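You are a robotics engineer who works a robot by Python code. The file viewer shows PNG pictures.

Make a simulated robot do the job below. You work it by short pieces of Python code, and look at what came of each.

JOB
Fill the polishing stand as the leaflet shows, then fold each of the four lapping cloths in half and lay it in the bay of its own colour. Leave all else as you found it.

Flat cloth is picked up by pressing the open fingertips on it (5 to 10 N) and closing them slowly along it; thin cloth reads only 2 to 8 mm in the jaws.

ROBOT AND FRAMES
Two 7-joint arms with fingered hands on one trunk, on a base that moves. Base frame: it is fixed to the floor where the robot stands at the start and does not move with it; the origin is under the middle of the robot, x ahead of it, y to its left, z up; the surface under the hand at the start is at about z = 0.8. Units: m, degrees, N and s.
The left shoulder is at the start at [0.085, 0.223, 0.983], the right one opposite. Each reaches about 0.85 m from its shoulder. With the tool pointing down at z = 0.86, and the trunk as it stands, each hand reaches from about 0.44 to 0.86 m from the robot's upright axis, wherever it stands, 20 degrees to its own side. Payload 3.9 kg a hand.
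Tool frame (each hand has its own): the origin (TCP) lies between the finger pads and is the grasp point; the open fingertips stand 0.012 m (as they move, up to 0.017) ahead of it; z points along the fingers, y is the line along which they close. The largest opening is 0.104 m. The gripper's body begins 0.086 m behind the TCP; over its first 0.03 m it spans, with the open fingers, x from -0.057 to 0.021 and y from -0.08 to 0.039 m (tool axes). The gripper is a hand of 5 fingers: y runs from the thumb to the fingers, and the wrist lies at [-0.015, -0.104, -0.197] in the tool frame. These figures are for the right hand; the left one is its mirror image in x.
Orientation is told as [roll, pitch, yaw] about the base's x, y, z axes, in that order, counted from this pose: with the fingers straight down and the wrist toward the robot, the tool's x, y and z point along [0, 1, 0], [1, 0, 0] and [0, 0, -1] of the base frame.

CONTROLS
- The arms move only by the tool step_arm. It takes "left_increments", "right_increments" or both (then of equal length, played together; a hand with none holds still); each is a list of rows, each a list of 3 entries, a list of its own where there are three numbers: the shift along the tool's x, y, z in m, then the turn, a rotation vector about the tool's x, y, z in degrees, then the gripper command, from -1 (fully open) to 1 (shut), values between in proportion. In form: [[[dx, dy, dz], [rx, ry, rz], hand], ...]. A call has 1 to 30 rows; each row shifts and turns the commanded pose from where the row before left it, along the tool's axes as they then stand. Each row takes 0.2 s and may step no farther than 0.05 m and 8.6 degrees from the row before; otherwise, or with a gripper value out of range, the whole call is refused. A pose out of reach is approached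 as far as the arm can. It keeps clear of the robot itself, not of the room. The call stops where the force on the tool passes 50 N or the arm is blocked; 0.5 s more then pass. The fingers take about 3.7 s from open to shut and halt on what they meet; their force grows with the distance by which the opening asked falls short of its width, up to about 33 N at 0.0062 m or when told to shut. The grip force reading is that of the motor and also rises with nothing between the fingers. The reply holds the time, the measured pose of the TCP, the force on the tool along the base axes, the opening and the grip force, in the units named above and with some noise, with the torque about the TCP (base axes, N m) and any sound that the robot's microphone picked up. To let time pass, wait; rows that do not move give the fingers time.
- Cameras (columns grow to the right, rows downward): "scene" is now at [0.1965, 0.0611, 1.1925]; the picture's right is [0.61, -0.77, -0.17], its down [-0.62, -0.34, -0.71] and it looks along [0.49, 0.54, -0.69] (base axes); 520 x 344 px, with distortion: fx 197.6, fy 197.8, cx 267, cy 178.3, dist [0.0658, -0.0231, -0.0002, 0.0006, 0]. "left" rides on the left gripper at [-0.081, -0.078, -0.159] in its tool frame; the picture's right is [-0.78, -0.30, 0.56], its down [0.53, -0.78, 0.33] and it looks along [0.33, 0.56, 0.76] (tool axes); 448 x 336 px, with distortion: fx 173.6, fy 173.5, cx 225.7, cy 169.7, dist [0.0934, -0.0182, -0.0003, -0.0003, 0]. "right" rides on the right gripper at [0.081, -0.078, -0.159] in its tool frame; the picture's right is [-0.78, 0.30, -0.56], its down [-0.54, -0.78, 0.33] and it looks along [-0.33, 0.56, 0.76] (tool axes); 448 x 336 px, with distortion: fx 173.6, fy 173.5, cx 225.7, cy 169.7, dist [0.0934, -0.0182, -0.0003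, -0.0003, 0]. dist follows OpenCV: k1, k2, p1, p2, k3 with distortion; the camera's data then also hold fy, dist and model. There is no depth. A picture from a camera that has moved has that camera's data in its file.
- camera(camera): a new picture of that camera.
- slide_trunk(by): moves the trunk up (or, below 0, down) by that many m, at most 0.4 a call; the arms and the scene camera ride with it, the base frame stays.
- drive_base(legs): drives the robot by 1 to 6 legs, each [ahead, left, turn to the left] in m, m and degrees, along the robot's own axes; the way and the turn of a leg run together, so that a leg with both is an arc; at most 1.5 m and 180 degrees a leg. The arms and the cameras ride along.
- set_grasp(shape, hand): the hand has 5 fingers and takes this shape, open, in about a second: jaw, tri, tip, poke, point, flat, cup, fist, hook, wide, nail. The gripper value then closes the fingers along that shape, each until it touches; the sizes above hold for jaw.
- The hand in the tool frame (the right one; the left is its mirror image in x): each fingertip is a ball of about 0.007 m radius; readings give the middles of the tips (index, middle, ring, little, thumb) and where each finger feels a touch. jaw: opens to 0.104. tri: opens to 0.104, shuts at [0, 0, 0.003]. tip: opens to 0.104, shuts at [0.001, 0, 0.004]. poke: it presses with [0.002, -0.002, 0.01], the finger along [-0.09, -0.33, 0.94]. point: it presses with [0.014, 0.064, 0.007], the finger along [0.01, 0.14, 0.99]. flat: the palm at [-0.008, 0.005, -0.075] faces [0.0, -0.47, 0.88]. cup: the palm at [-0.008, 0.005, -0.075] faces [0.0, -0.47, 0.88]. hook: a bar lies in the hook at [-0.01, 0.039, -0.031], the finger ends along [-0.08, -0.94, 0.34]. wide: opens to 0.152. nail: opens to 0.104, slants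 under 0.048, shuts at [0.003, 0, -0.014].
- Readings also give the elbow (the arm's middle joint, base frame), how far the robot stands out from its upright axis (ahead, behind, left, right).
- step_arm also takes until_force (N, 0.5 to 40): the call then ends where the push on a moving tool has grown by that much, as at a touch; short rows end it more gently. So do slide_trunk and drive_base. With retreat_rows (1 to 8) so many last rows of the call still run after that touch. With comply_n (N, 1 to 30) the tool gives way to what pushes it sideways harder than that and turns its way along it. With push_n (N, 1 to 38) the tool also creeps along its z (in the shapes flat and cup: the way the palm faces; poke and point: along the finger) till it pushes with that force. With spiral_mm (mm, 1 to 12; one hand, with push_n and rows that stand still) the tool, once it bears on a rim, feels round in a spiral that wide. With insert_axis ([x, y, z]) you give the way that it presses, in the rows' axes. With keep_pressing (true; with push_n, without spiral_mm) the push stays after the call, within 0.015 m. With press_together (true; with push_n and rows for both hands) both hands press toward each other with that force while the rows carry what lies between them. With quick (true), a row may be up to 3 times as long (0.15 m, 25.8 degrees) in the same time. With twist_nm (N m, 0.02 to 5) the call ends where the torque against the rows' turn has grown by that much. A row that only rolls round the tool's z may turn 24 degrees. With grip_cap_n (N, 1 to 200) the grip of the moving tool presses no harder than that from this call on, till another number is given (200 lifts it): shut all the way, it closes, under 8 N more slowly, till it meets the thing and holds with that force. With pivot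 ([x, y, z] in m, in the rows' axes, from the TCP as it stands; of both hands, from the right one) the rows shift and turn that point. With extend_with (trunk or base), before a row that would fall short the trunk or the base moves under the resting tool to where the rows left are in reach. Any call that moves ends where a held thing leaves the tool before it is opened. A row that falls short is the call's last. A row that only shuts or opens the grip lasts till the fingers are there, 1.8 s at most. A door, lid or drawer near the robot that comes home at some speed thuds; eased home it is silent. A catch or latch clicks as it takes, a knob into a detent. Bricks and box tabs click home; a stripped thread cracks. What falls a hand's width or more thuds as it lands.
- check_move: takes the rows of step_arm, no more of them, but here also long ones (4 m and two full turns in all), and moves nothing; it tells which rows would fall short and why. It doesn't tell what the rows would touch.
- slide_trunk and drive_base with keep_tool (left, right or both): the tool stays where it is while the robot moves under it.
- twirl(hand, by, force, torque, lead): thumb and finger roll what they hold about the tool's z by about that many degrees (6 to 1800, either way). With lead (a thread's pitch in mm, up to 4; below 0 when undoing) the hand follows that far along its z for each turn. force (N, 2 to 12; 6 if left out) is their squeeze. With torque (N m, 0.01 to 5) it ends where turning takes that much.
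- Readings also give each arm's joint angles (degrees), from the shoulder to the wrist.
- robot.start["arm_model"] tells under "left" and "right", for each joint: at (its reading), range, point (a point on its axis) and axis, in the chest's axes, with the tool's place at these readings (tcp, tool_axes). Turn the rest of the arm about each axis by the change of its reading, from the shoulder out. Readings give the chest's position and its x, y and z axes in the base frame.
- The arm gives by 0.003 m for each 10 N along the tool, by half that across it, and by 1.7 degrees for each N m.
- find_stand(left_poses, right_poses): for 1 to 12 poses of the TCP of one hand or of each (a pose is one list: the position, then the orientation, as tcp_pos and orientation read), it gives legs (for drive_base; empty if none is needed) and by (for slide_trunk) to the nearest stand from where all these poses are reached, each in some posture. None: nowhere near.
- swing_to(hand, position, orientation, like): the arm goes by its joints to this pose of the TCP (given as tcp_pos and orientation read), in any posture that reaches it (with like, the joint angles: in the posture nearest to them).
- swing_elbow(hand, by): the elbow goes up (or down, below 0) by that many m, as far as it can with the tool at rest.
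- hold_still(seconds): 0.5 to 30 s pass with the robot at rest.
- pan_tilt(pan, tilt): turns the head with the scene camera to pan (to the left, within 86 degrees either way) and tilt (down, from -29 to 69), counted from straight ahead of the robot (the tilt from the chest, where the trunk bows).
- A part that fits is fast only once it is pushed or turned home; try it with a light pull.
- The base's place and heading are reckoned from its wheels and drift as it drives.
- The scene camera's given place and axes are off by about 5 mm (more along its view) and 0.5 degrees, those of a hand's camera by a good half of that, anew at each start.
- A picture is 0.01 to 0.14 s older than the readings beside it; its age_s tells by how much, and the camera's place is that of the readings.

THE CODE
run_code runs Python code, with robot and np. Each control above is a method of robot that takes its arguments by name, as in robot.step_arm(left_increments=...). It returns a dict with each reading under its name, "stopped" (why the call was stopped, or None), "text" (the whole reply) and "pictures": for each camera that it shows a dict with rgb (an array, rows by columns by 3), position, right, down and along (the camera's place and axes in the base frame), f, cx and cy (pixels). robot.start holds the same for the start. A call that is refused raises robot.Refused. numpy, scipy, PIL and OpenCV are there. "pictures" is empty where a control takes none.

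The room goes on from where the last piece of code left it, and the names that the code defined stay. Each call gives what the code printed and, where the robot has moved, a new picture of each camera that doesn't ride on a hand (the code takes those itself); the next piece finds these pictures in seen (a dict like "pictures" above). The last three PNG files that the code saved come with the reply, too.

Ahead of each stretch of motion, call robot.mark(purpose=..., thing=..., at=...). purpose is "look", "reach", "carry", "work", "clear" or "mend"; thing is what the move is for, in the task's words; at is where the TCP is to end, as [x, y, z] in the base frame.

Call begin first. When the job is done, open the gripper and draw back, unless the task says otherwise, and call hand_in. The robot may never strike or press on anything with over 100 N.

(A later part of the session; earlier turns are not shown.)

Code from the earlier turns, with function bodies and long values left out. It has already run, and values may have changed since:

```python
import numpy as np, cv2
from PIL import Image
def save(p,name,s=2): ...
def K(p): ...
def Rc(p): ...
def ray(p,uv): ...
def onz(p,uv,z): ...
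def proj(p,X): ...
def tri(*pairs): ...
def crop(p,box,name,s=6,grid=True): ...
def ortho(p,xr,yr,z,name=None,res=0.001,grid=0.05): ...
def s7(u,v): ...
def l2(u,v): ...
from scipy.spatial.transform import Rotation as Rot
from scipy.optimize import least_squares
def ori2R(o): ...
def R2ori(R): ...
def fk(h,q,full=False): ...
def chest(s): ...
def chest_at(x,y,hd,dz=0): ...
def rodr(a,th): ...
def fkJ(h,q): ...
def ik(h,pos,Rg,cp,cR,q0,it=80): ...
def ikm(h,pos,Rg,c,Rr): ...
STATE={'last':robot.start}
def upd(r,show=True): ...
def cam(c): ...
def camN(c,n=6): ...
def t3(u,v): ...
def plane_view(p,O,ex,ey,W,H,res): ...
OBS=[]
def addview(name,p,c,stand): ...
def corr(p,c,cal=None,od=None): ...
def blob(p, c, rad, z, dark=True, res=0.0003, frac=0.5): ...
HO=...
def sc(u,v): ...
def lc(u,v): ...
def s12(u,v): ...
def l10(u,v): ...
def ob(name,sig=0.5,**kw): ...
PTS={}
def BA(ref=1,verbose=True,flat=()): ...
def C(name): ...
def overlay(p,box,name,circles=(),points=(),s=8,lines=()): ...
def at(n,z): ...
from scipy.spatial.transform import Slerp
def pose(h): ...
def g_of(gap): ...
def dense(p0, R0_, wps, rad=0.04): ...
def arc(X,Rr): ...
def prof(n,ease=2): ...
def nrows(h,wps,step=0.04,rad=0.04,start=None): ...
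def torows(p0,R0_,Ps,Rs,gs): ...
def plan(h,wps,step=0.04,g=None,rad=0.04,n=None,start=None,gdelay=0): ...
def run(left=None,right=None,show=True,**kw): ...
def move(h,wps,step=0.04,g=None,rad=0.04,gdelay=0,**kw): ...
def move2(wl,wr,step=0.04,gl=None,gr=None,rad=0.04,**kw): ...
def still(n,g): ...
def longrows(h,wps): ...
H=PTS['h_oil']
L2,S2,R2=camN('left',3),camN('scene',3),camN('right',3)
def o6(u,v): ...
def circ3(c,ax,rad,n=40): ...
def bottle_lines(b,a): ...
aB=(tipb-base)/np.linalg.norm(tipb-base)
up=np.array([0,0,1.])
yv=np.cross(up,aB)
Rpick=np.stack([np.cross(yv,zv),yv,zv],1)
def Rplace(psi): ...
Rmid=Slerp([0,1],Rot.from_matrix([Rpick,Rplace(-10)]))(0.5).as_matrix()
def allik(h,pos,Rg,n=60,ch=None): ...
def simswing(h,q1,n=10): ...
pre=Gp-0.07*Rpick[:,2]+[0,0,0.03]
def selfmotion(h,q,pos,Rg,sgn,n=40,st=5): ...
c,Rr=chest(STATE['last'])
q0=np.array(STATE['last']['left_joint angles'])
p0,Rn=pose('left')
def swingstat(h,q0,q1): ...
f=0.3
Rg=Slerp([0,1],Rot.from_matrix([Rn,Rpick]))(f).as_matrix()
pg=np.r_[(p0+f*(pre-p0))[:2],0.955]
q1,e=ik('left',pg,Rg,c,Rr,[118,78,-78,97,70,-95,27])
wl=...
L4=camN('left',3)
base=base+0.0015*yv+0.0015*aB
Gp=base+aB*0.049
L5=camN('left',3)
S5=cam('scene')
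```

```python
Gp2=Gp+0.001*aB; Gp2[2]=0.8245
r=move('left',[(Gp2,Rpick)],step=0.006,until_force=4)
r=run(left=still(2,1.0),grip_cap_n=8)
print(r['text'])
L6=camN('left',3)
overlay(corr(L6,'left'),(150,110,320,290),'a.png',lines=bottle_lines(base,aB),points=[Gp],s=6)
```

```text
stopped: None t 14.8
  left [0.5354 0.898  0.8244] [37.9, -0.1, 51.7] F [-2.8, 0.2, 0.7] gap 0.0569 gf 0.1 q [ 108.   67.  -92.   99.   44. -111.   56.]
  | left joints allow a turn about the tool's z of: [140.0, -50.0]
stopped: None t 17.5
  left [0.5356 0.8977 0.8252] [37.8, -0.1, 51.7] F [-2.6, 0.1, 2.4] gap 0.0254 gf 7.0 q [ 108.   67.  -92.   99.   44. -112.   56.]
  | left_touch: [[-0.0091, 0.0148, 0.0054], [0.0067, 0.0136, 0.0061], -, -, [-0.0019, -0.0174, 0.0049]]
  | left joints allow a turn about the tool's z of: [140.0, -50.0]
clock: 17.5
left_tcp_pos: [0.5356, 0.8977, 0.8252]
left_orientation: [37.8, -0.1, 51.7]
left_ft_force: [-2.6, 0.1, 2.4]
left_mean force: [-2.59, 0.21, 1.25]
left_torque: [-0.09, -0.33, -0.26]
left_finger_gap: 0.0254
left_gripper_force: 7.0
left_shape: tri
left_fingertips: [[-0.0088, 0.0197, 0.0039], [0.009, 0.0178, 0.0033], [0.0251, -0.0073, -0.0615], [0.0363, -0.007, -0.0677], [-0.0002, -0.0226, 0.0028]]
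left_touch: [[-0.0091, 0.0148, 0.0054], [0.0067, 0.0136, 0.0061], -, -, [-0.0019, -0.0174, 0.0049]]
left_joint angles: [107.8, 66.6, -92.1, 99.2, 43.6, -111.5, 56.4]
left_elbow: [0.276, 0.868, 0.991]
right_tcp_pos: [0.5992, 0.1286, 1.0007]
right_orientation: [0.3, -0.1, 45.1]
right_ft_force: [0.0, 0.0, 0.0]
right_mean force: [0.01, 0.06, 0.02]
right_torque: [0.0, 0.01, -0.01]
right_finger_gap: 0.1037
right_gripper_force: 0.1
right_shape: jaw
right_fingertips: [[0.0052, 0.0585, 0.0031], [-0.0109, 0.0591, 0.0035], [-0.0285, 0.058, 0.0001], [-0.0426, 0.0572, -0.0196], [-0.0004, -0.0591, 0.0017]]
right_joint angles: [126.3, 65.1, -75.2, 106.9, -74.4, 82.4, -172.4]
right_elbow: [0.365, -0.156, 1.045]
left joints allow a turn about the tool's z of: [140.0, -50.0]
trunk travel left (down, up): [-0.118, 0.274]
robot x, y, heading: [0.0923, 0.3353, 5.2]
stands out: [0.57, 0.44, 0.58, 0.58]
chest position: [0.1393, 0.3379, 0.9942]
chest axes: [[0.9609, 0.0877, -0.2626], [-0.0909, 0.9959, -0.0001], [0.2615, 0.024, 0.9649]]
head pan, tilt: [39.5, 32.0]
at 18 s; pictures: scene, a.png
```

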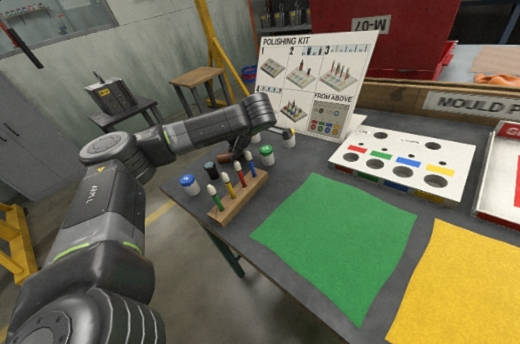

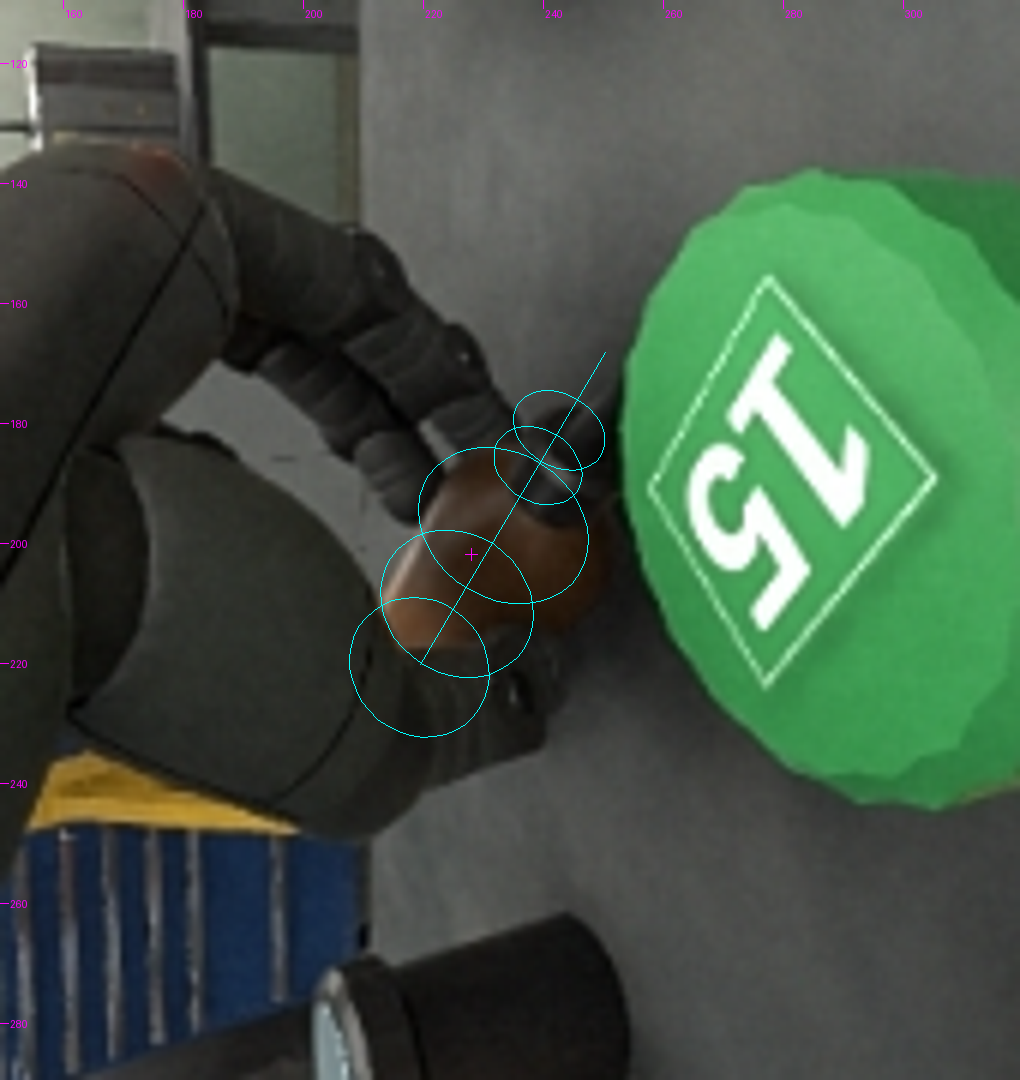

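```python
def simpath(h,wps,n=12,rad=0.04):
    c,Rr=chest(STATE['last']); q=np.array(STATE['last'][h+'_joint angles']); X,Rs,_=dense(*pose(h),wps,rad)
    for i in range(9,600,10):
        q,e=ik(h,X[i],Rs[i].as_matrix(),c,Rr,q)
        if (i+1)%(600//n)==0:
            pts=fkJ(h,q)[3]; print(X[i].round(3),q.round(),round(e,4),'el',(c+Rr@pts[3]).round(3),'wr',(c+Rr@pts[5]).round(3))
Rpl=Rplace(-18)
Rmid=Slerp([0,1],Rot.from_matrix([Rpick,Rpl]))(0.6).as_matrix()
wl=[(Gp2+[0,0,0.12],Rpick),([0.66,0.70,0.99],Rmid),([0.79,0.575,0.96],Rpl)]
simpath('left',wl+[([H[0],H[1],0.90],Rpl),([H[0],H[1],0.86],Rpl)])
robot.mark(purpose="carry",thing="oil bottle",at=[float(H[0]),float(H[1]),0.858])
rows=plan('left',wl,step=0.035,rad=0.06)
print(len(rows))
# slow first centimetres
p0,Rn=pose('left'); lift=torows(p0,Rn,[p0+[0,0,0.004],p0+[0,0,0.012]],[Rn,Rn],[1,1])
rows=lift+plan('left',wl,step=0.035,rad=0.06,start=(p0+[0,0,0.012],Rn))
r=run(left=rows); print(r['left_elbow'],r['left_fingertips'])
L7,S7,R7=camN('left',3),camN('scene',3),camN('right',3)
save(L7,'a.png',2);save(S7,'b.png',2)
```

```text
[0.536 0.898 0.883] [ 125.   65. -105.   97.   50. -112.   54.] 0.0 el [0.276 0.863 1.034] wr [0.556 0.748 1.048]
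[0.539 0.892 0.935] [ 140.   61. -116.   95.   57. -112.   52.] 0.0003 el [0.279 0.852 1.076] wr [0.56  0.742 1.1  ]
[0.56  0.859 0.954] [ 140.   59. -111.   94.   62. -111.   60.] 0.0002 el [0.284 0.847 1.085] wr [0.557 0.725 1.133]
[0.586 0.818 0.963] [ 140.   57. -107.   95.   66. -109.   71.] 0.0002 el [0.294 0.84  1.09 ] wr [0.556 0.7   1.151]
[0.612 0.777 0.972] [ 139.   55. -103.   97.   68. -106.   83.] 0.0002 el [0.304 0.834 1.093] wr [0.553 0.675 1.163]
[0.637 0.736 0.982] [ 137.   53. -100.   98.   69. -103.   95.] 0.0002 el [0.315 0.827 1.095] wr [0.549 0.649 1.168]
[0.666 0.696 0.987] [135.  50. -98. 100.  67. -98. 107.] 0.0002 el [0.329 0.818 1.095] wr [0.55  0.622 1.163]
[0.705 0.657 0.98 ] [131.  47. -97. 100.  62. -92. 120.] 0.0 el [0.351 0.805 1.088] wr [0.562 0.594 1.14 ]
[0.745 0.618 0.97 ] [127.  42. -97.  99.  54. -86. 134.] 0.0 el [0.376 0.787 1.077] wr [0.578 0.564 1.109]
[0.785 0.582 0.957] [121.  37. -97.  96.  44. -82. 147.] 0.0 el [0.403 0.765 1.059] wr [0.598 0.534 1.07 ]
[0.818 0.568 0.916] [116.  32. -99.  89.  39. -77. 151.] 0.0002 el [0.425 0.743 1.038] wr [0.629 0.519 1.026]
[0.829 0.565 0.86 ] [ 111.   30. -101.   87.   34.  -74.  155.] 0.0002 el [0.434 0.735 1.011] wr [0.64  0.517 0.97 ]
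19
stopped: None t 22.3
  left [0.7896 0.5735 0.9586] [-51.6, -0.1, 72.0] F [3.4, -0.8, -2.3] gap 0.0263 gf 7.7 q [120.  35. -95.  96.  42. -83. 148.]
  | left_touch: [[-0.0081, 0.0146, 0.004], [0.0055, 0.0137, 0.0092], -, -, [-0.0026, -0.0164, 0.0054]]
  | left joints allow a turn about the tool's z of: [360.0, -70.0]
[0.408, 0.761, 1.054] [[-0.0088, 0.0197, 0.0039], [0.009, 0.0178, 0.0033], [0.0241, -0.0041, -0.0664], [0.0372, -0.0045, -0.071], [0.0, -0.0219, 0.0029]]
at 22 s; pictures: scene, a.png, b.png
```

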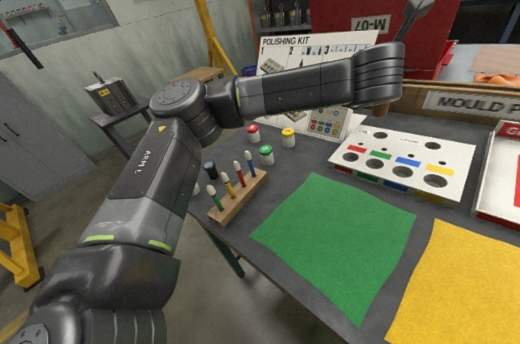

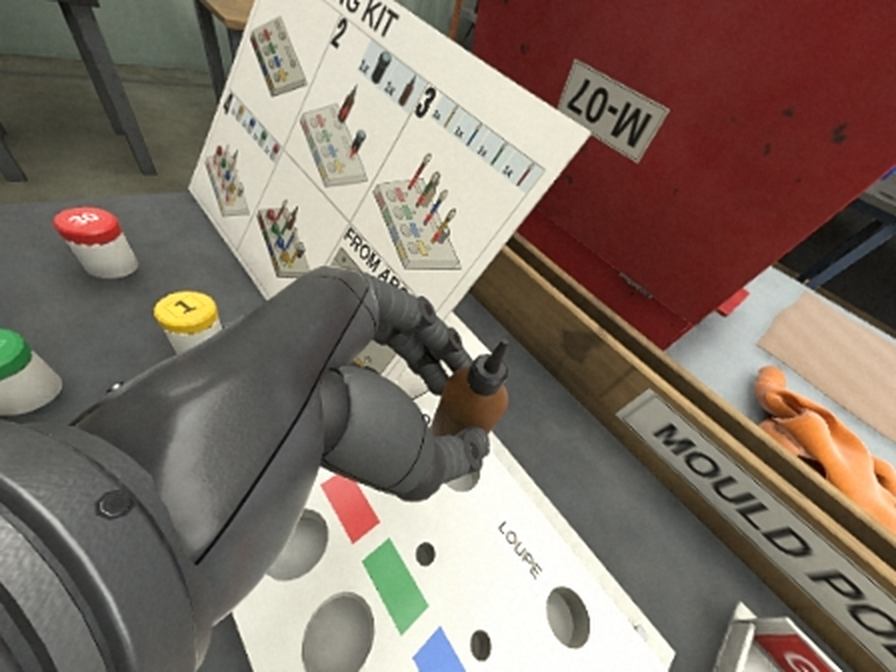

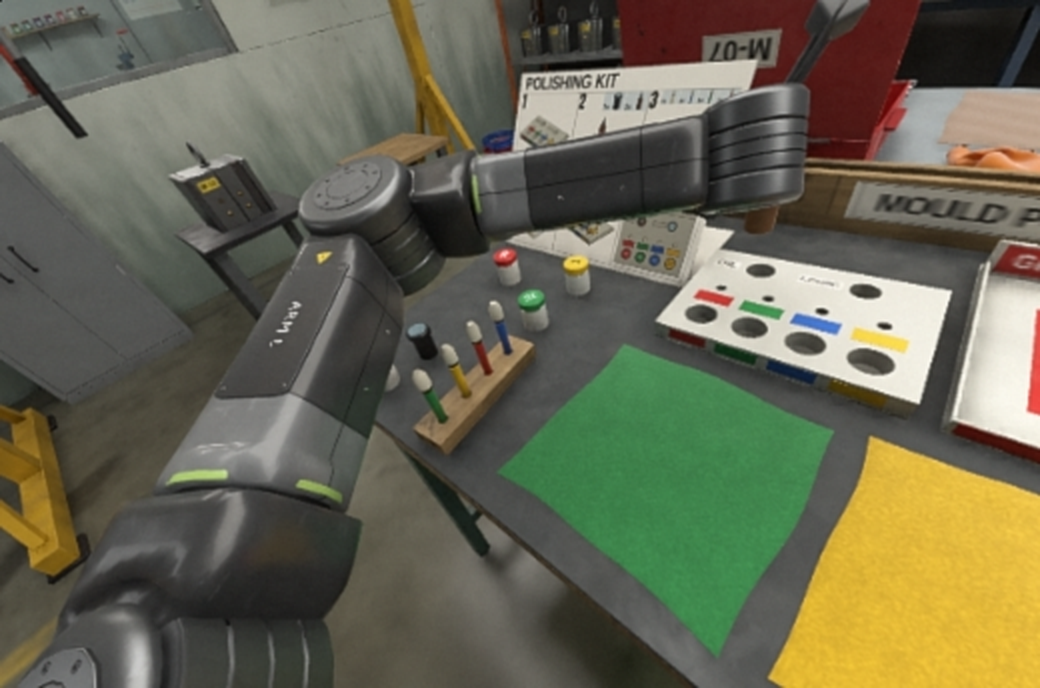

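```python
def addholes(name,p,c,keys,stand=1,sig=0.25):
    addview(name,p,c,stand); q=corr(p,c); z=PTS['h_oil'][2]
    for k in keys:
        X=PTS['h_'+k]; b=blob(q,X[:2],HO[k][1],z)
        if b is None: print(name,k,'none'); continue
        print(name,k,((b[1]-X)*1000).round(1),round(b[2],4)); OBS.append((name,'h_'+k,b[0],sig))
addholes('L7',L7,'left',['loupe','sG','sB'])
addholes('R7',R7,'right',list(HO)); addholes('S7',S7,'scene',list(HO))
addview('L2',L2,'left',1);addview('L4',L4,'left',1)
ob('lidG',L2=o6(917,311),L7=l2(2,348)+np.array([0,0])) if False else None
ob('lidG',L2=o6(917,311)); ob('lidR',L2=o6(362,322),L7=l2(85,217)); ob('lidY',L2=l2(586,196),L7=l2(185,305)); ob('loupetop',L2=o6(711,1172)); ob('tipB',L2=l2(809,393))
ob('leafTR',L7=l2(591,127))
s=BA()
for n in ('h_oil','h_loupe','h_sR','h_sY','h_jR','h_jY','loupetop','lidG','gFL','tipB'): print(n,PTS[n].round(4))
p0,Rn=pose('left')
a_t=Rpick.T@aB; b_t=Rpick.T@(np.r_[base[:2],0.819]+0.002*aB-np.array([0.5356,0.8977,0.8252]))
print(a_t,b_t)
def showb(b_t,a_t,Lp,Sp,Rp):
    p0,Rn=pose('left'); b=p0+Rn@b_t; a=Rn@a_t; ims=[]
    for p,c,w,s in ((Lp,'left',45,7),(Sp,'scene',22,14),(Rp,'right',22,14)):
        q=corr(p,c); u=proj(q,b+a*0.04).round().astype(int)
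        overlay(q,(u[0]-w,u[1]-w,u[0]+w,u[1]+w),'t.png',lines=bottle_lines(b,a),s=s); ims.append(np.array(Image.open('t.png'))[:616])
    Image.fromarray(np.hstack(ims)).save('a.png')
showb(b_t,a_t,L7,S7,R7)
```

```text
L7 loupe [-0.5 -1.2  0. ] 0.0321
L7 sG [-0.3 -1.5  0. ] 0.0137
L7 sB [-0.3 -1.4  0. ] 0.0136
R7 oil [-2.4 -4.1  0. ] 0.0363
R7 loupe [-2.4 -3.7  0. ] 0.0326
R7 sR [-2.  -4.2  0. ] 0.0126
R7 sG [-2.  -4.2  0. ] 0.0127
R7 sB [-2.3 -3.9  0. ] 0.0126
R7 sY [-1.9 -3.7  0. ] 0.0124
R7 jR [-2.  -3.9  0. ] 0.0399
R7 jG [-2.1 -3.8  0. ] 0.0401
R7 jB [-1.8 -3.7  0. ] 0.0395
R7 jY [-1.8 -3.8  0. ] 0.0397
S7 oil [-0.2 -0.3  0. ] 0.0359
S7 loupe [ 0.1 -0.2  0. ] 0.0321
S7 sR [-0.5 -0.2  0. ] 0.012
S7 sG [ 0.1 -0.   0. ] 0.0121
S7 sB [-0.  -0.1  0. ] 0.0125
S7 sY [ 0.3 -0.2  0. ] 0.0123
S7 jR [-0.2 -0.1  0. ] 0.0394
S7 jG [-0.  0.  0.] 0.0397
S7 jB [-0.3 -0.1  0. ] 0.0396
S7 jY [ 0.  -0.2  0. ] 0.0399
rms 0.43617780721557675
scene [ 0.7 -0.4 -3.3] [-0.18 -0.2   0.04]
left [1.3 0.5 4.8] [-0.07 -0.23 -0.08]
right [ 0.7  1.1 -0.5] [-0.1   0.07  0.29]
{0: array([0.00620335, 0.00045655, 0.00643759]), 1: array([0., 0., 0.])}
h_oil [0.8309 0.5638 0.8306]
h_loupe [0.8394 0.4445 0.8306]
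h_sR [0.769  0.5894 0.8306]
h_sY [0.7818 0.41   0.8306]
h_jR [0.7041 0.5845 0.8306]
h_jY [0.7171 0.4055 0.8306]
loupetop [0.4441 0.885  0.854 ]
lidG [0.5881 0.7889 0.8565]
gFL [0.6239 0.6507 0.8038]
tipB [0.5041 0.7613 0.912 ]
[-7.88010754e-01 -1.78280249e-17 -6.15661475e-01] [0.03444368 0.00045255 0.03477826]
at 22 s; pictures: t.png, a.png
```

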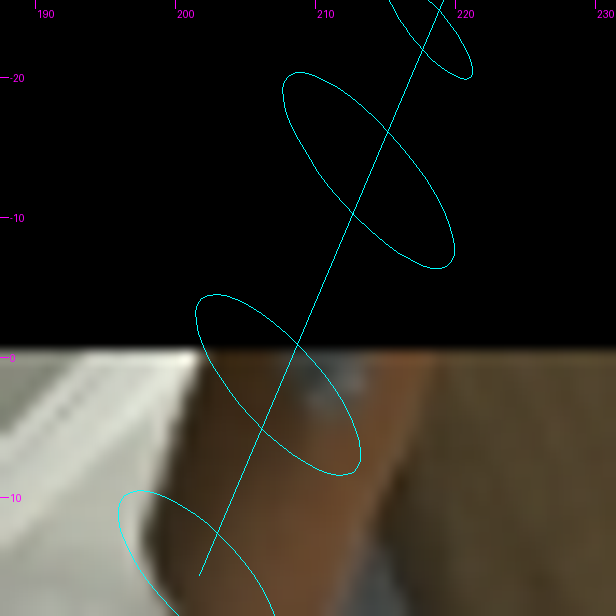

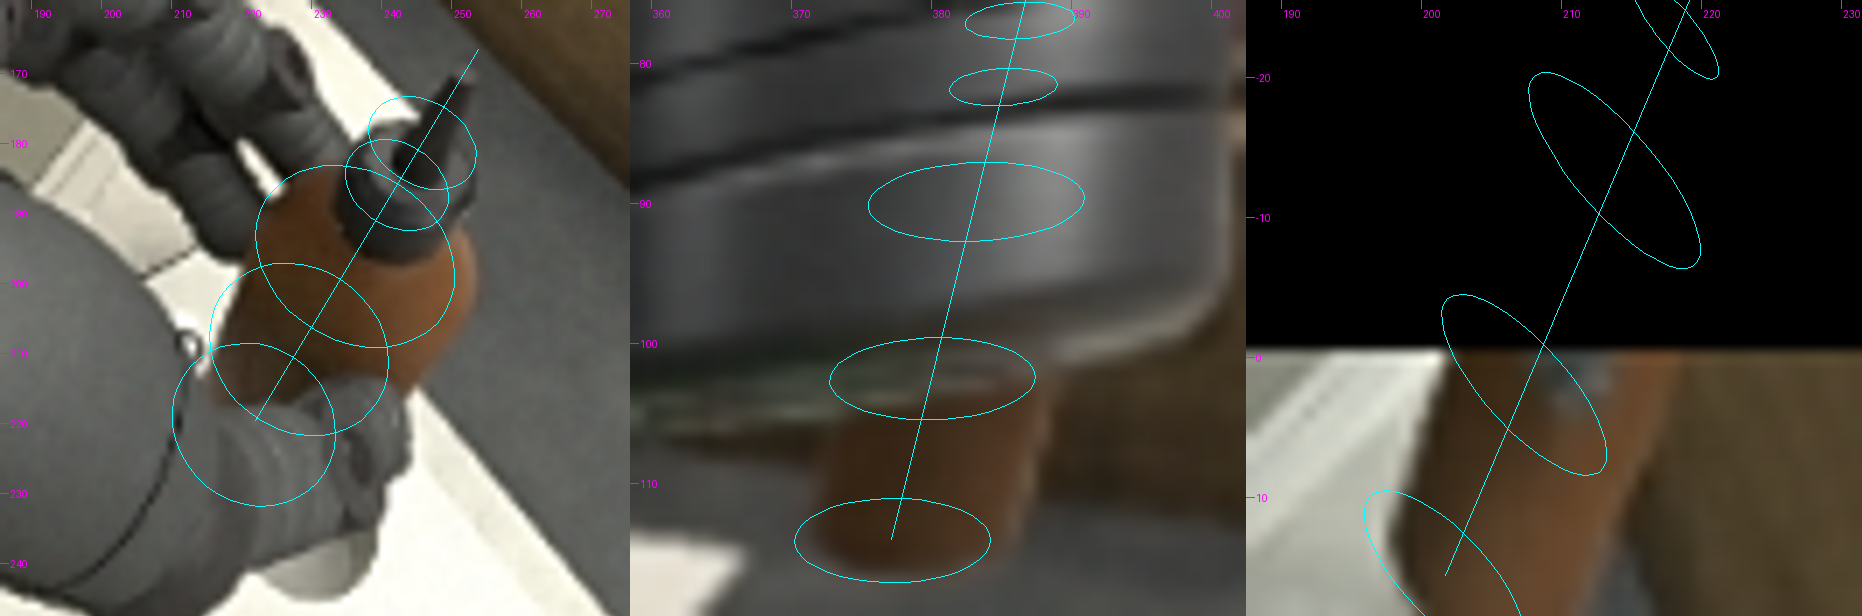

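```python
ZT=0.8038; ZS=0.8306
def pl(u,v): return (186+u/7-.5,160+v/7-.5)
def ps(u,v): return (359+(u-630)/14-.5,76+v/14-.5)
def pr(u,v): return (188+(u-1246)/14-.5,-25+v/14-.5)
E=[(corr(L7,'left'),[pl(*a) for a in [(245,258),(230,300),(216,338),(470,315),(445,350),(420,385)]],0.0006),
   (corr(S7,'scene'),[ps(*a) for a in [(828,430),(815,490),(808,520),(1058,375),(1040,460),(1025,520)]],0.001),
   (corr(R7,'right'),[pr(*a) for a in [(1445,365),(1415,440),(1392,520),(1678,360),(1645,450),(1612,530),(1580,600)]],0.0012)]
p0,Rn=pose('left')
def fitaxis(E,b0,tips=(),R=None,L=0.107):
    def f(x):
        b=np.r_[x[:2],x[5]]; a=np.r_[x[2:4],1.];a/=np.linalg.norm(a); res=[]
        for p,uv,sg in E:
            d=ray(p,uv); n=np.cross(d,a); n/=np.linalg.norm(n,axis=1)[:,None]
            res+=list((np.abs(n@(b-p['position']))-x[4])/sg)
        for p,uv in tips: res+=list((proj(p,b+a*L)-uv)/0.5)
        res.append((x[5]-b0[2])/0.002)
        if R: res.append((x[4]-R)/0.0003)
        return res
    s=least_squares(f,np.r_[b0[:2],0,0,R or 0.0155,b0[2]],x_scale=[.001,.001,.02,.02,.001,.001]); x=s.x
    a=np.r_[x[2:4],1.]; return np.r_[x[:2],x[5]],a/np.linalg.norm(a),x[4],np.round(s.fun,1)
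b,a,rad,res=fitaxis(E,p0+Rn@b_t,tips=[(corr(L7,'left'),np.array(pl(463,80)))]); print(b,a,rad,res,p0+Rn@b_t)
b_t=Rn.T@(b-p0);a_t=Rn.T@a; showb(b_t,a_t,L7,S7,R7); print(b_t,a_t)
```

```text
[0.80145594 0.57106707 0.90979946] [-0.09290203 -0.01643533  0.9955396 ] 0.016725098280830894 [ 0.1 -0.  -0.1 -0.1  0.   0.2 -0.   0.1  0.3 -0.4  0.2  0.3 -0.6  0.2
 -0.1  0.   0.2 -0.  -0.6  0.  -0.  -0.1] [0.79534009 0.57219995 0.91000514]
[0.03077561 0.00126466 0.03973963] [-0.72853045 -0.04260162 -0.68368742]
at 22 s; pictures: t.png, a.png
```

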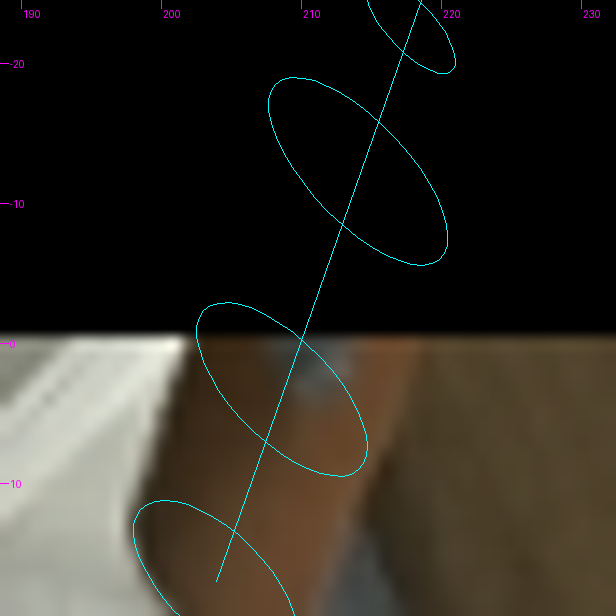

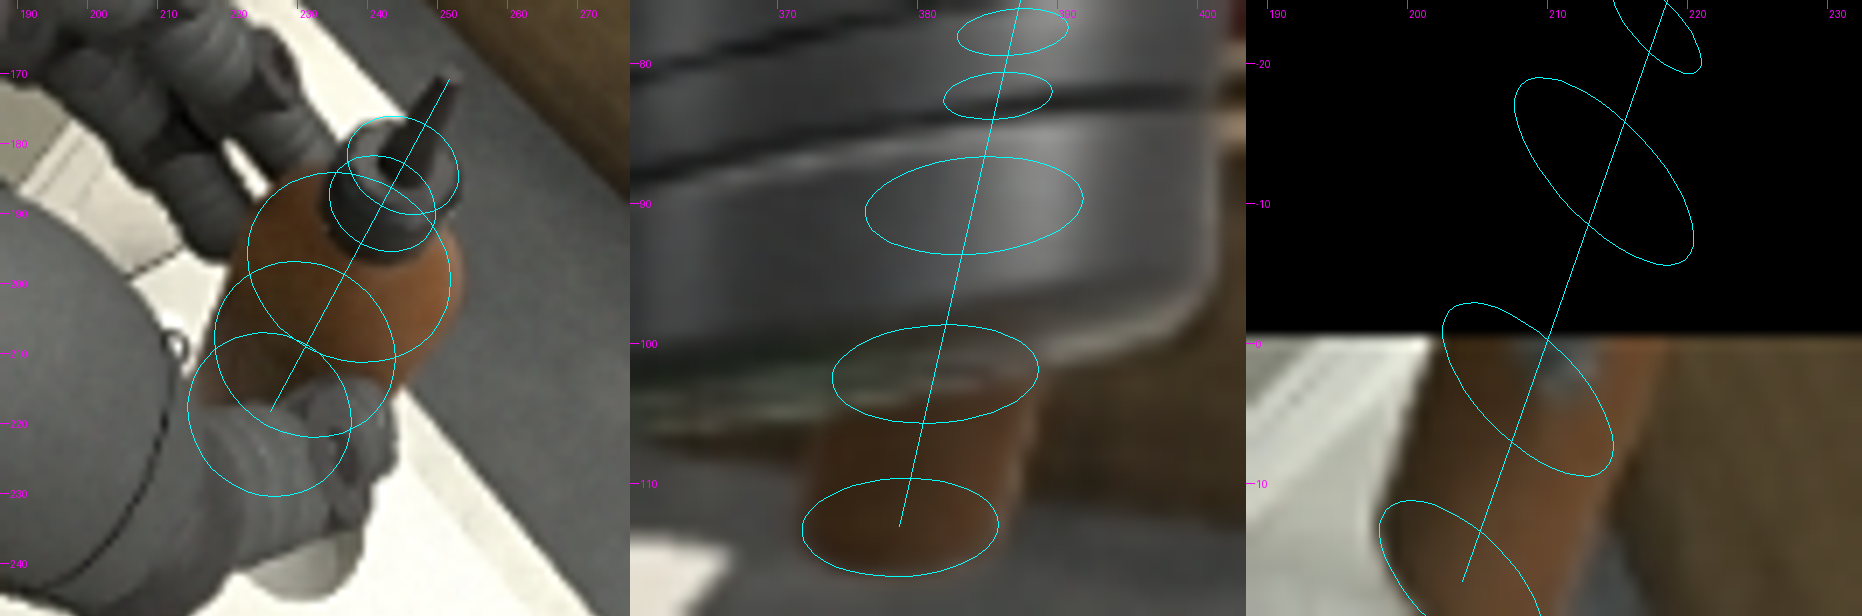

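```python
def upright(Rg,a_t):
    a=Rg@a_t; v=np.cross(a,up); s=np.linalg.norm(v)
    return Rg if s<1e-9 else rodr(v/s,np.arcsin(s))@Rg
H=PTS['h_oil']; Rq=upright(Rpl,a_t)
def tcp_for(foot,Rq,b_t): return np.array(foot)-Rq@b_t
r=move('left',[(tcp_for([H[0],H[1],0.875],Rq,b_t),Rq),(tcp_for([H[0],H[1],ZS+0.006],Rq,b_t),Rq)],step=0.025,rad=0.02); print(r['left_elbow'])
L8,S8,R8=camN('left',3),camN('scene',3),camN('right',3)
def show3(lines,ctr,pics,pts=(),name='a.png',ws=(45,22,22)):
    ims=[]
    for (p,c),w in zip(pics,ws):
        q=corr(p,c); u=proj(q,ctr).round().astype(int); s=616//(2*w)+ (1 if 616%(2*w) else 0); box=(u[0]-w,u[1]-w,u[0]+w,u[1]+w)
        overlay(q,box,'/tmp/t.png',lines=lines,points=pts,s=s); ims.append(np.array(Image.open('/tmp/t.png'))[:616,:616]); PAN[c]=(box,s,len(ims)-1,q)
    Image.fromarray(np.hstack(ims)).save(name)
PAN={}
def pan(c,u,v):
    box,s,i,q=PAN[c]; return np.array([box[0]+(u-616*i)/s-.5,box[1]+v/s-.5])
p0,Rn=pose('left'); b=p0+Rn@b_t;a=Rn@a_t; print(b-H,a)
show3([circ3(b,a,0.0165),circ3(b+a*0.03,a,0.0165),circ3(b+a*0.06,a,0.0165),circ3(H,up,0.018)],b+a*0.02,[(L8,'left'),(S8,'scene'),(R8,'right')])
save(L8,'b.png',2)
```

```text
stopped: None t 24.8
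  left [0.824  0.5679 0.8867] [-47.0, 2.4, 72.1] F [3.4, -0.9, -2.1] gap 0.0248 gf 8.6 q [113.  30. -96.  85.  42. -78. 146.]
  | left_touch: [[-0.0095, 0.016, 0.0042], [0.0051, 0.0145, 0.0084], -, -, [-0.0022, -0.0171, 0.0053]]
  | left joints allow a turn about the tool's z of: [360.0, -70.0]
[0.431, 0.738, 1.023]
[0.00053127 0.00084427 0.00646939] [-3.23114478e-03  2.79837122e-04  9.99994741e-01]
at 25 s; pictures: scene, t.png, a.png, b.png
```

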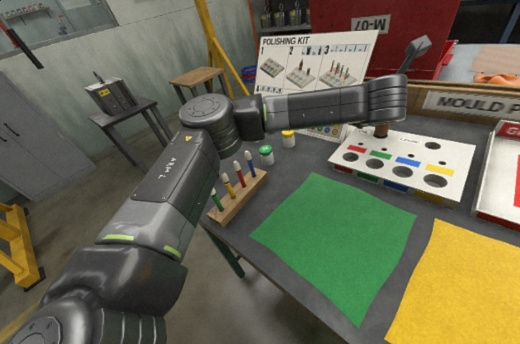

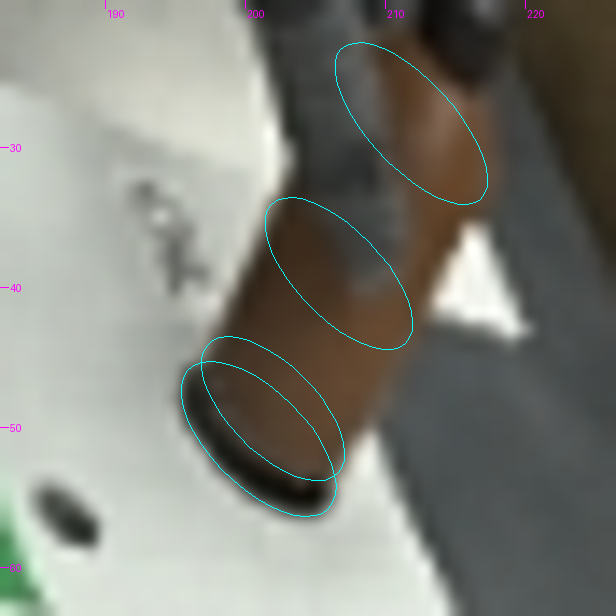

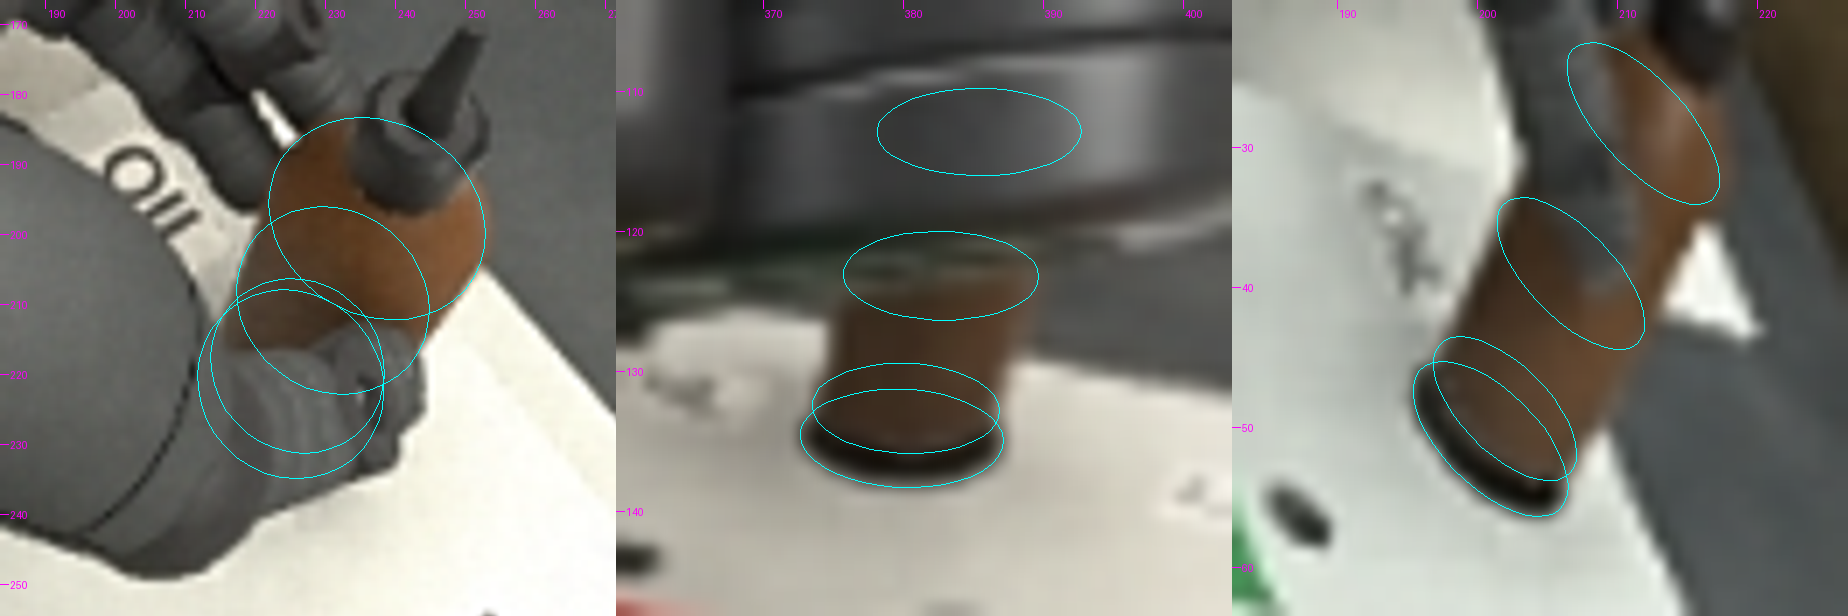

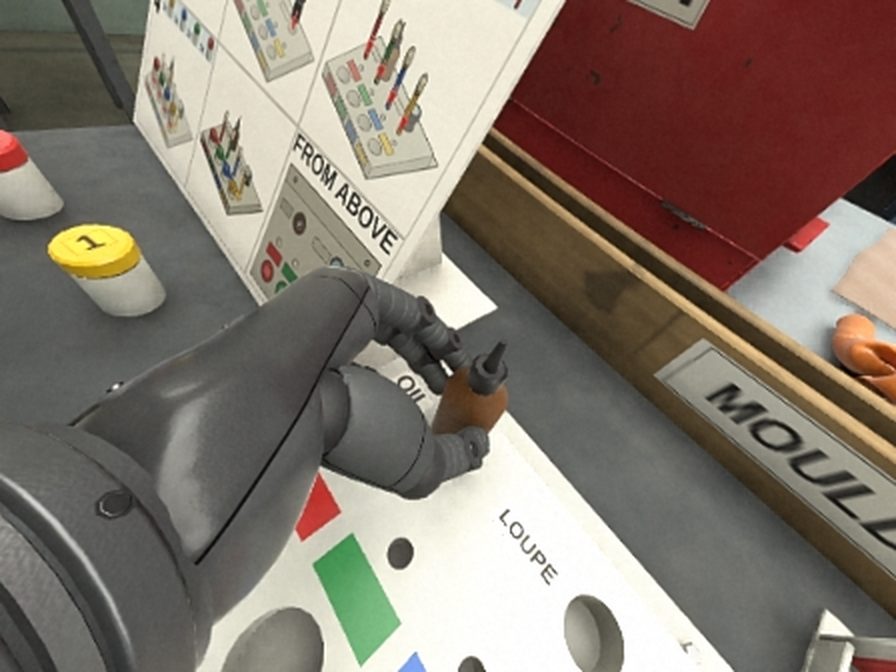

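```python
r=move('left',[(tcp_for([H[0],H[1],ZS+0.002],Rq,b_t),Rq),(tcp_for([H[0],H[1],ZS-0.028],Rq,b_t),Rq)],step=0.005,rad=0.001,until_force=4)
p0,Rn=pose('left'); print('foot',(p0+Rn@b_t-H).round(4),r['left_elbow'])
L8,S8,R8=camN('left',2),camN('scene',2),camN('right',2)
b=p0+Rn@b_t;a=Rn@a_t
show3([circ3(b+a*0.06,a,0.0165),circ3(H,up,0.018)],b+a*0.04,[(L8,'left'),(S8,'scene'),(R8,'right')])
```

```text
stopped: stopped in row 9 (left hand): the force on the tool changed by as much as was asked; the commanded pose now lies on the row's line, as far along as the tool got t 27.3
  left [0.8236 0.5669 0.8569] [-47.0, 2.3, 72.1] F [2.8, -1.2, -0.3] gap 0.0248 gf 8.0 q [111.  30. -98.  86.  40. -76. 149.]
  | left_touch: [[-0.0091, 0.0146, 0.0046], [0.0048, 0.0154, 0.0093], -, -, [-0.0031, -0.0169, 0.0052]]
  | left joints allow a turn about the tool's z of: [360.0, -100.0]
  | stopped in row 9 (left hand): the force on the tool changed by as much as was asked; the commanded pose now lies on the row's line, as far along as the tool got
foot [ 0.0002 -0.0001 -0.0233] [0.433, 0.737, 1.011]
at 27 s; pictures: scene, t.png, a.png
```

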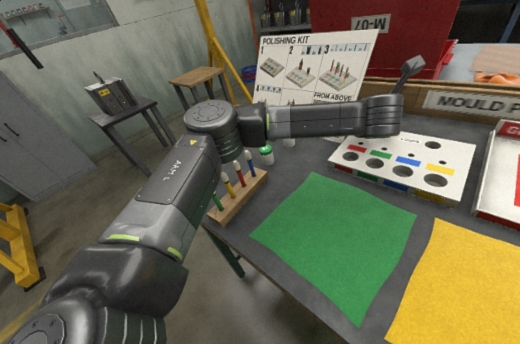

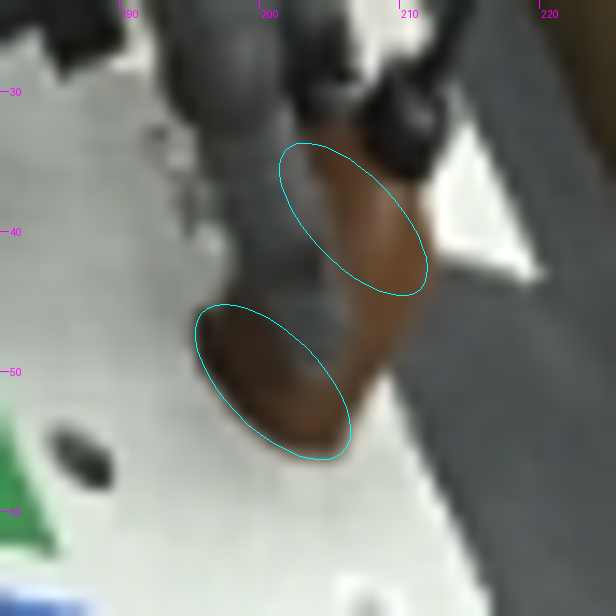

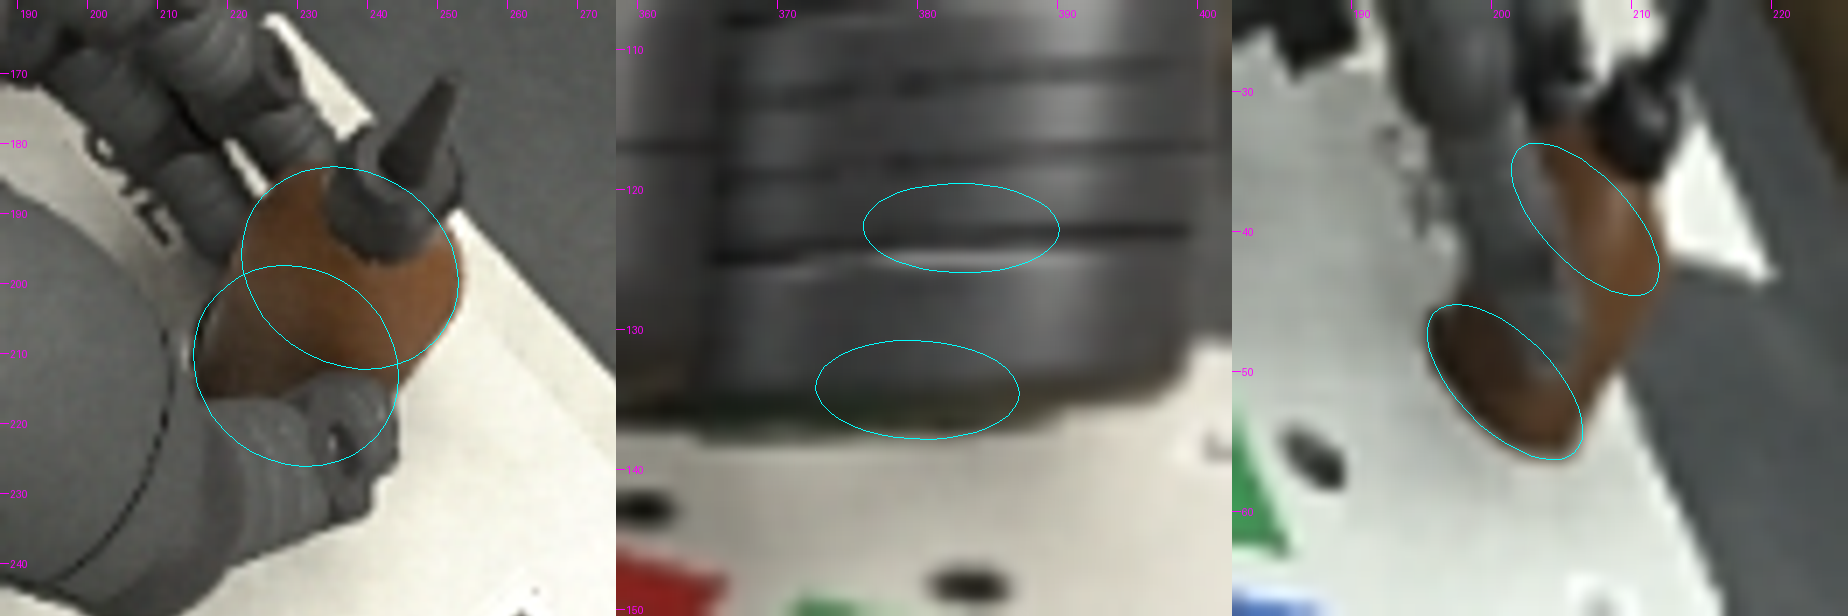

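```python
robot.mark(purpose="clear",thing="oil bottle",at=[0.79,0.577,0.93])
r=run(left=still(1,g_of(0.058)))
p0,Rn=pose('left'); LP=PTS['loupetop']
Rl=ori2R([0,0,20])
wl=[(p0-0.045*Rn[:,2]+[0,0,0.045],Rn),([0.62,0.74,0.99],Slerp([0,1],Rot.from_matrix([Rn,Rl]))(0.7).as_matrix()),([LP[0]+0.01,LP[1]-0.005,0.96],Rl),([LP[0],LP[1],0.895],Rl)]
simpath('left',wl)
rows=plan('left',wl,step=0.04,rad=[0.03,0.08,0.04]);print(len(rows))
print(robot.check_move(left_increments=rows)['text'])
```

```text
stopped: None t 29.0
  left [0.8239 0.567  0.8567] [-47.0, 2.3, 72.1] F [3.4, -0.9, -1.7] gap 0.0599 gf 0.0 q [111.  30. -98.  86.  40. -76. 149.]
  | left joints allow a turn about the tool's z of: [360.0, -100.0]
[0.805 0.574 0.903] [116.  34. -97.  90.  44. -80. 146.] 0.0001 el [0.421 0.75  1.033] wr [0.627 0.527 1.031]
[0.778 0.592 0.935] [120.  39. -95.  96.  48. -81. 140.] 0.0002 el [0.399 0.773 1.05 ] wr [0.603 0.549 1.067]
[0.744 0.624 0.949] [124.  47. -95. 101.  54. -80. 126.] 0.0002 el [0.364 0.805 1.058] wr [0.575 0.591 1.092]
[0.709 0.657 0.96 ] [127.  54. -95. 104.  60. -79. 111.] 0.0002 el [0.327 0.831 1.061] wr [0.548 0.631 1.114]
[0.674 0.69  0.972] [131.  61. -94. 106.  66. -80.  95.] 0.0002 el [0.293 0.85  1.06 ] wr [0.524 0.669 1.137]
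[0.638 0.723 0.984] [134.  66. -94. 106.  72. -82.  79.] 0.0002 el [0.263 0.863 1.056] wr [0.5   0.705 1.159]
[0.601 0.756 0.986] [137.  72. -93. 107.  76. -85.  66.] 0.0002 el [0.231 0.875 1.046] wr [0.473 0.739 1.168]
[0.562 0.789 0.979] [138.  80. -92. 110.  78. -87.  56.] 0.0002 el [0.195 0.884 1.027] wr [0.44  0.771 1.166]
[0.522 0.822 0.972] [140.  86. -91. 111.  80. -89.  45.] 0.0002 el [0.161 0.888 1.007] wr [0.407 0.804 1.163]
[0.483 0.856 0.965] [141.  93. -90. 111.  81. -92.  33.] 0.0002 el [0.131 0.888 0.987] wr [0.375 0.835 1.16 ]
[0.454 0.88  0.944] [141.  99. -90. 112.  81. -92.  25.] 0.0001 el [0.104 0.884 0.967] wr [0.35  0.858 1.141]
[0.444 0.885 0.895] [138. 105. -95. 116.  79. -85.  24.] 0.0002 el [0.075 0.876 0.947] wr [0.341 0.863 1.092]
18
every row is in reach
left fingertips at the last pose, as now bent (base frame): [[0.482, 0.89, 0.891], [0.475, 0.907, 0.891], [0.431, 0.908, 0.951], [0.425, 0.917, 0.957], [0.409, 0.873, 0.891]]
at 29 s; pictures: scene
```

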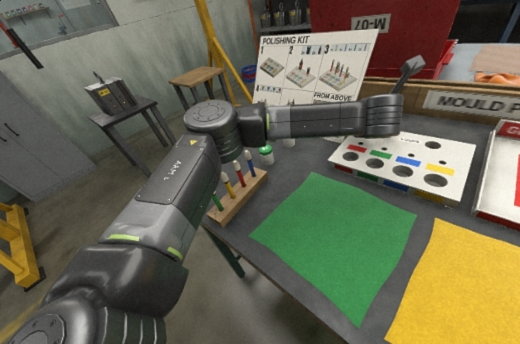

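```python
robot.mark(purpose="reach",thing="loupe",at=[float(LP[0]),float(LP[1]),0.851])
r=run(left=rows); print(r['left_elbow'])
L9,S9=camN('left',3),camN('scene',2)
cs=[(at('loupetop',ZT),0.014),(at('loupetop',0.854),0.017),(at('loupetop',0.844),0.017),(at('lidB',0.856),0.019)]
overlay(corr(L9,'left'),(170,140,330,300),'a.png',cs,[PTS['loupetop']],s=6)
save(L9,'b.png',2); crop(S9,(170,70,480,240),'c.png',4)
```

```text
stopped: None t 33.2
  left [0.4448 0.8871 0.8953] [0.0, 0.2, 20.1] F [-0.2, 0.1, 0.2] gap 0.0599 gf 0.1 q [139. 104. -96. 116.  79. -85.  24.]
  | left joints allow a turn about the tool's z of: [130.0, -60.0]
[0.076, 0.88, 0.948]
at 33 s; pictures: scene, a.png, b.png, c.png
```

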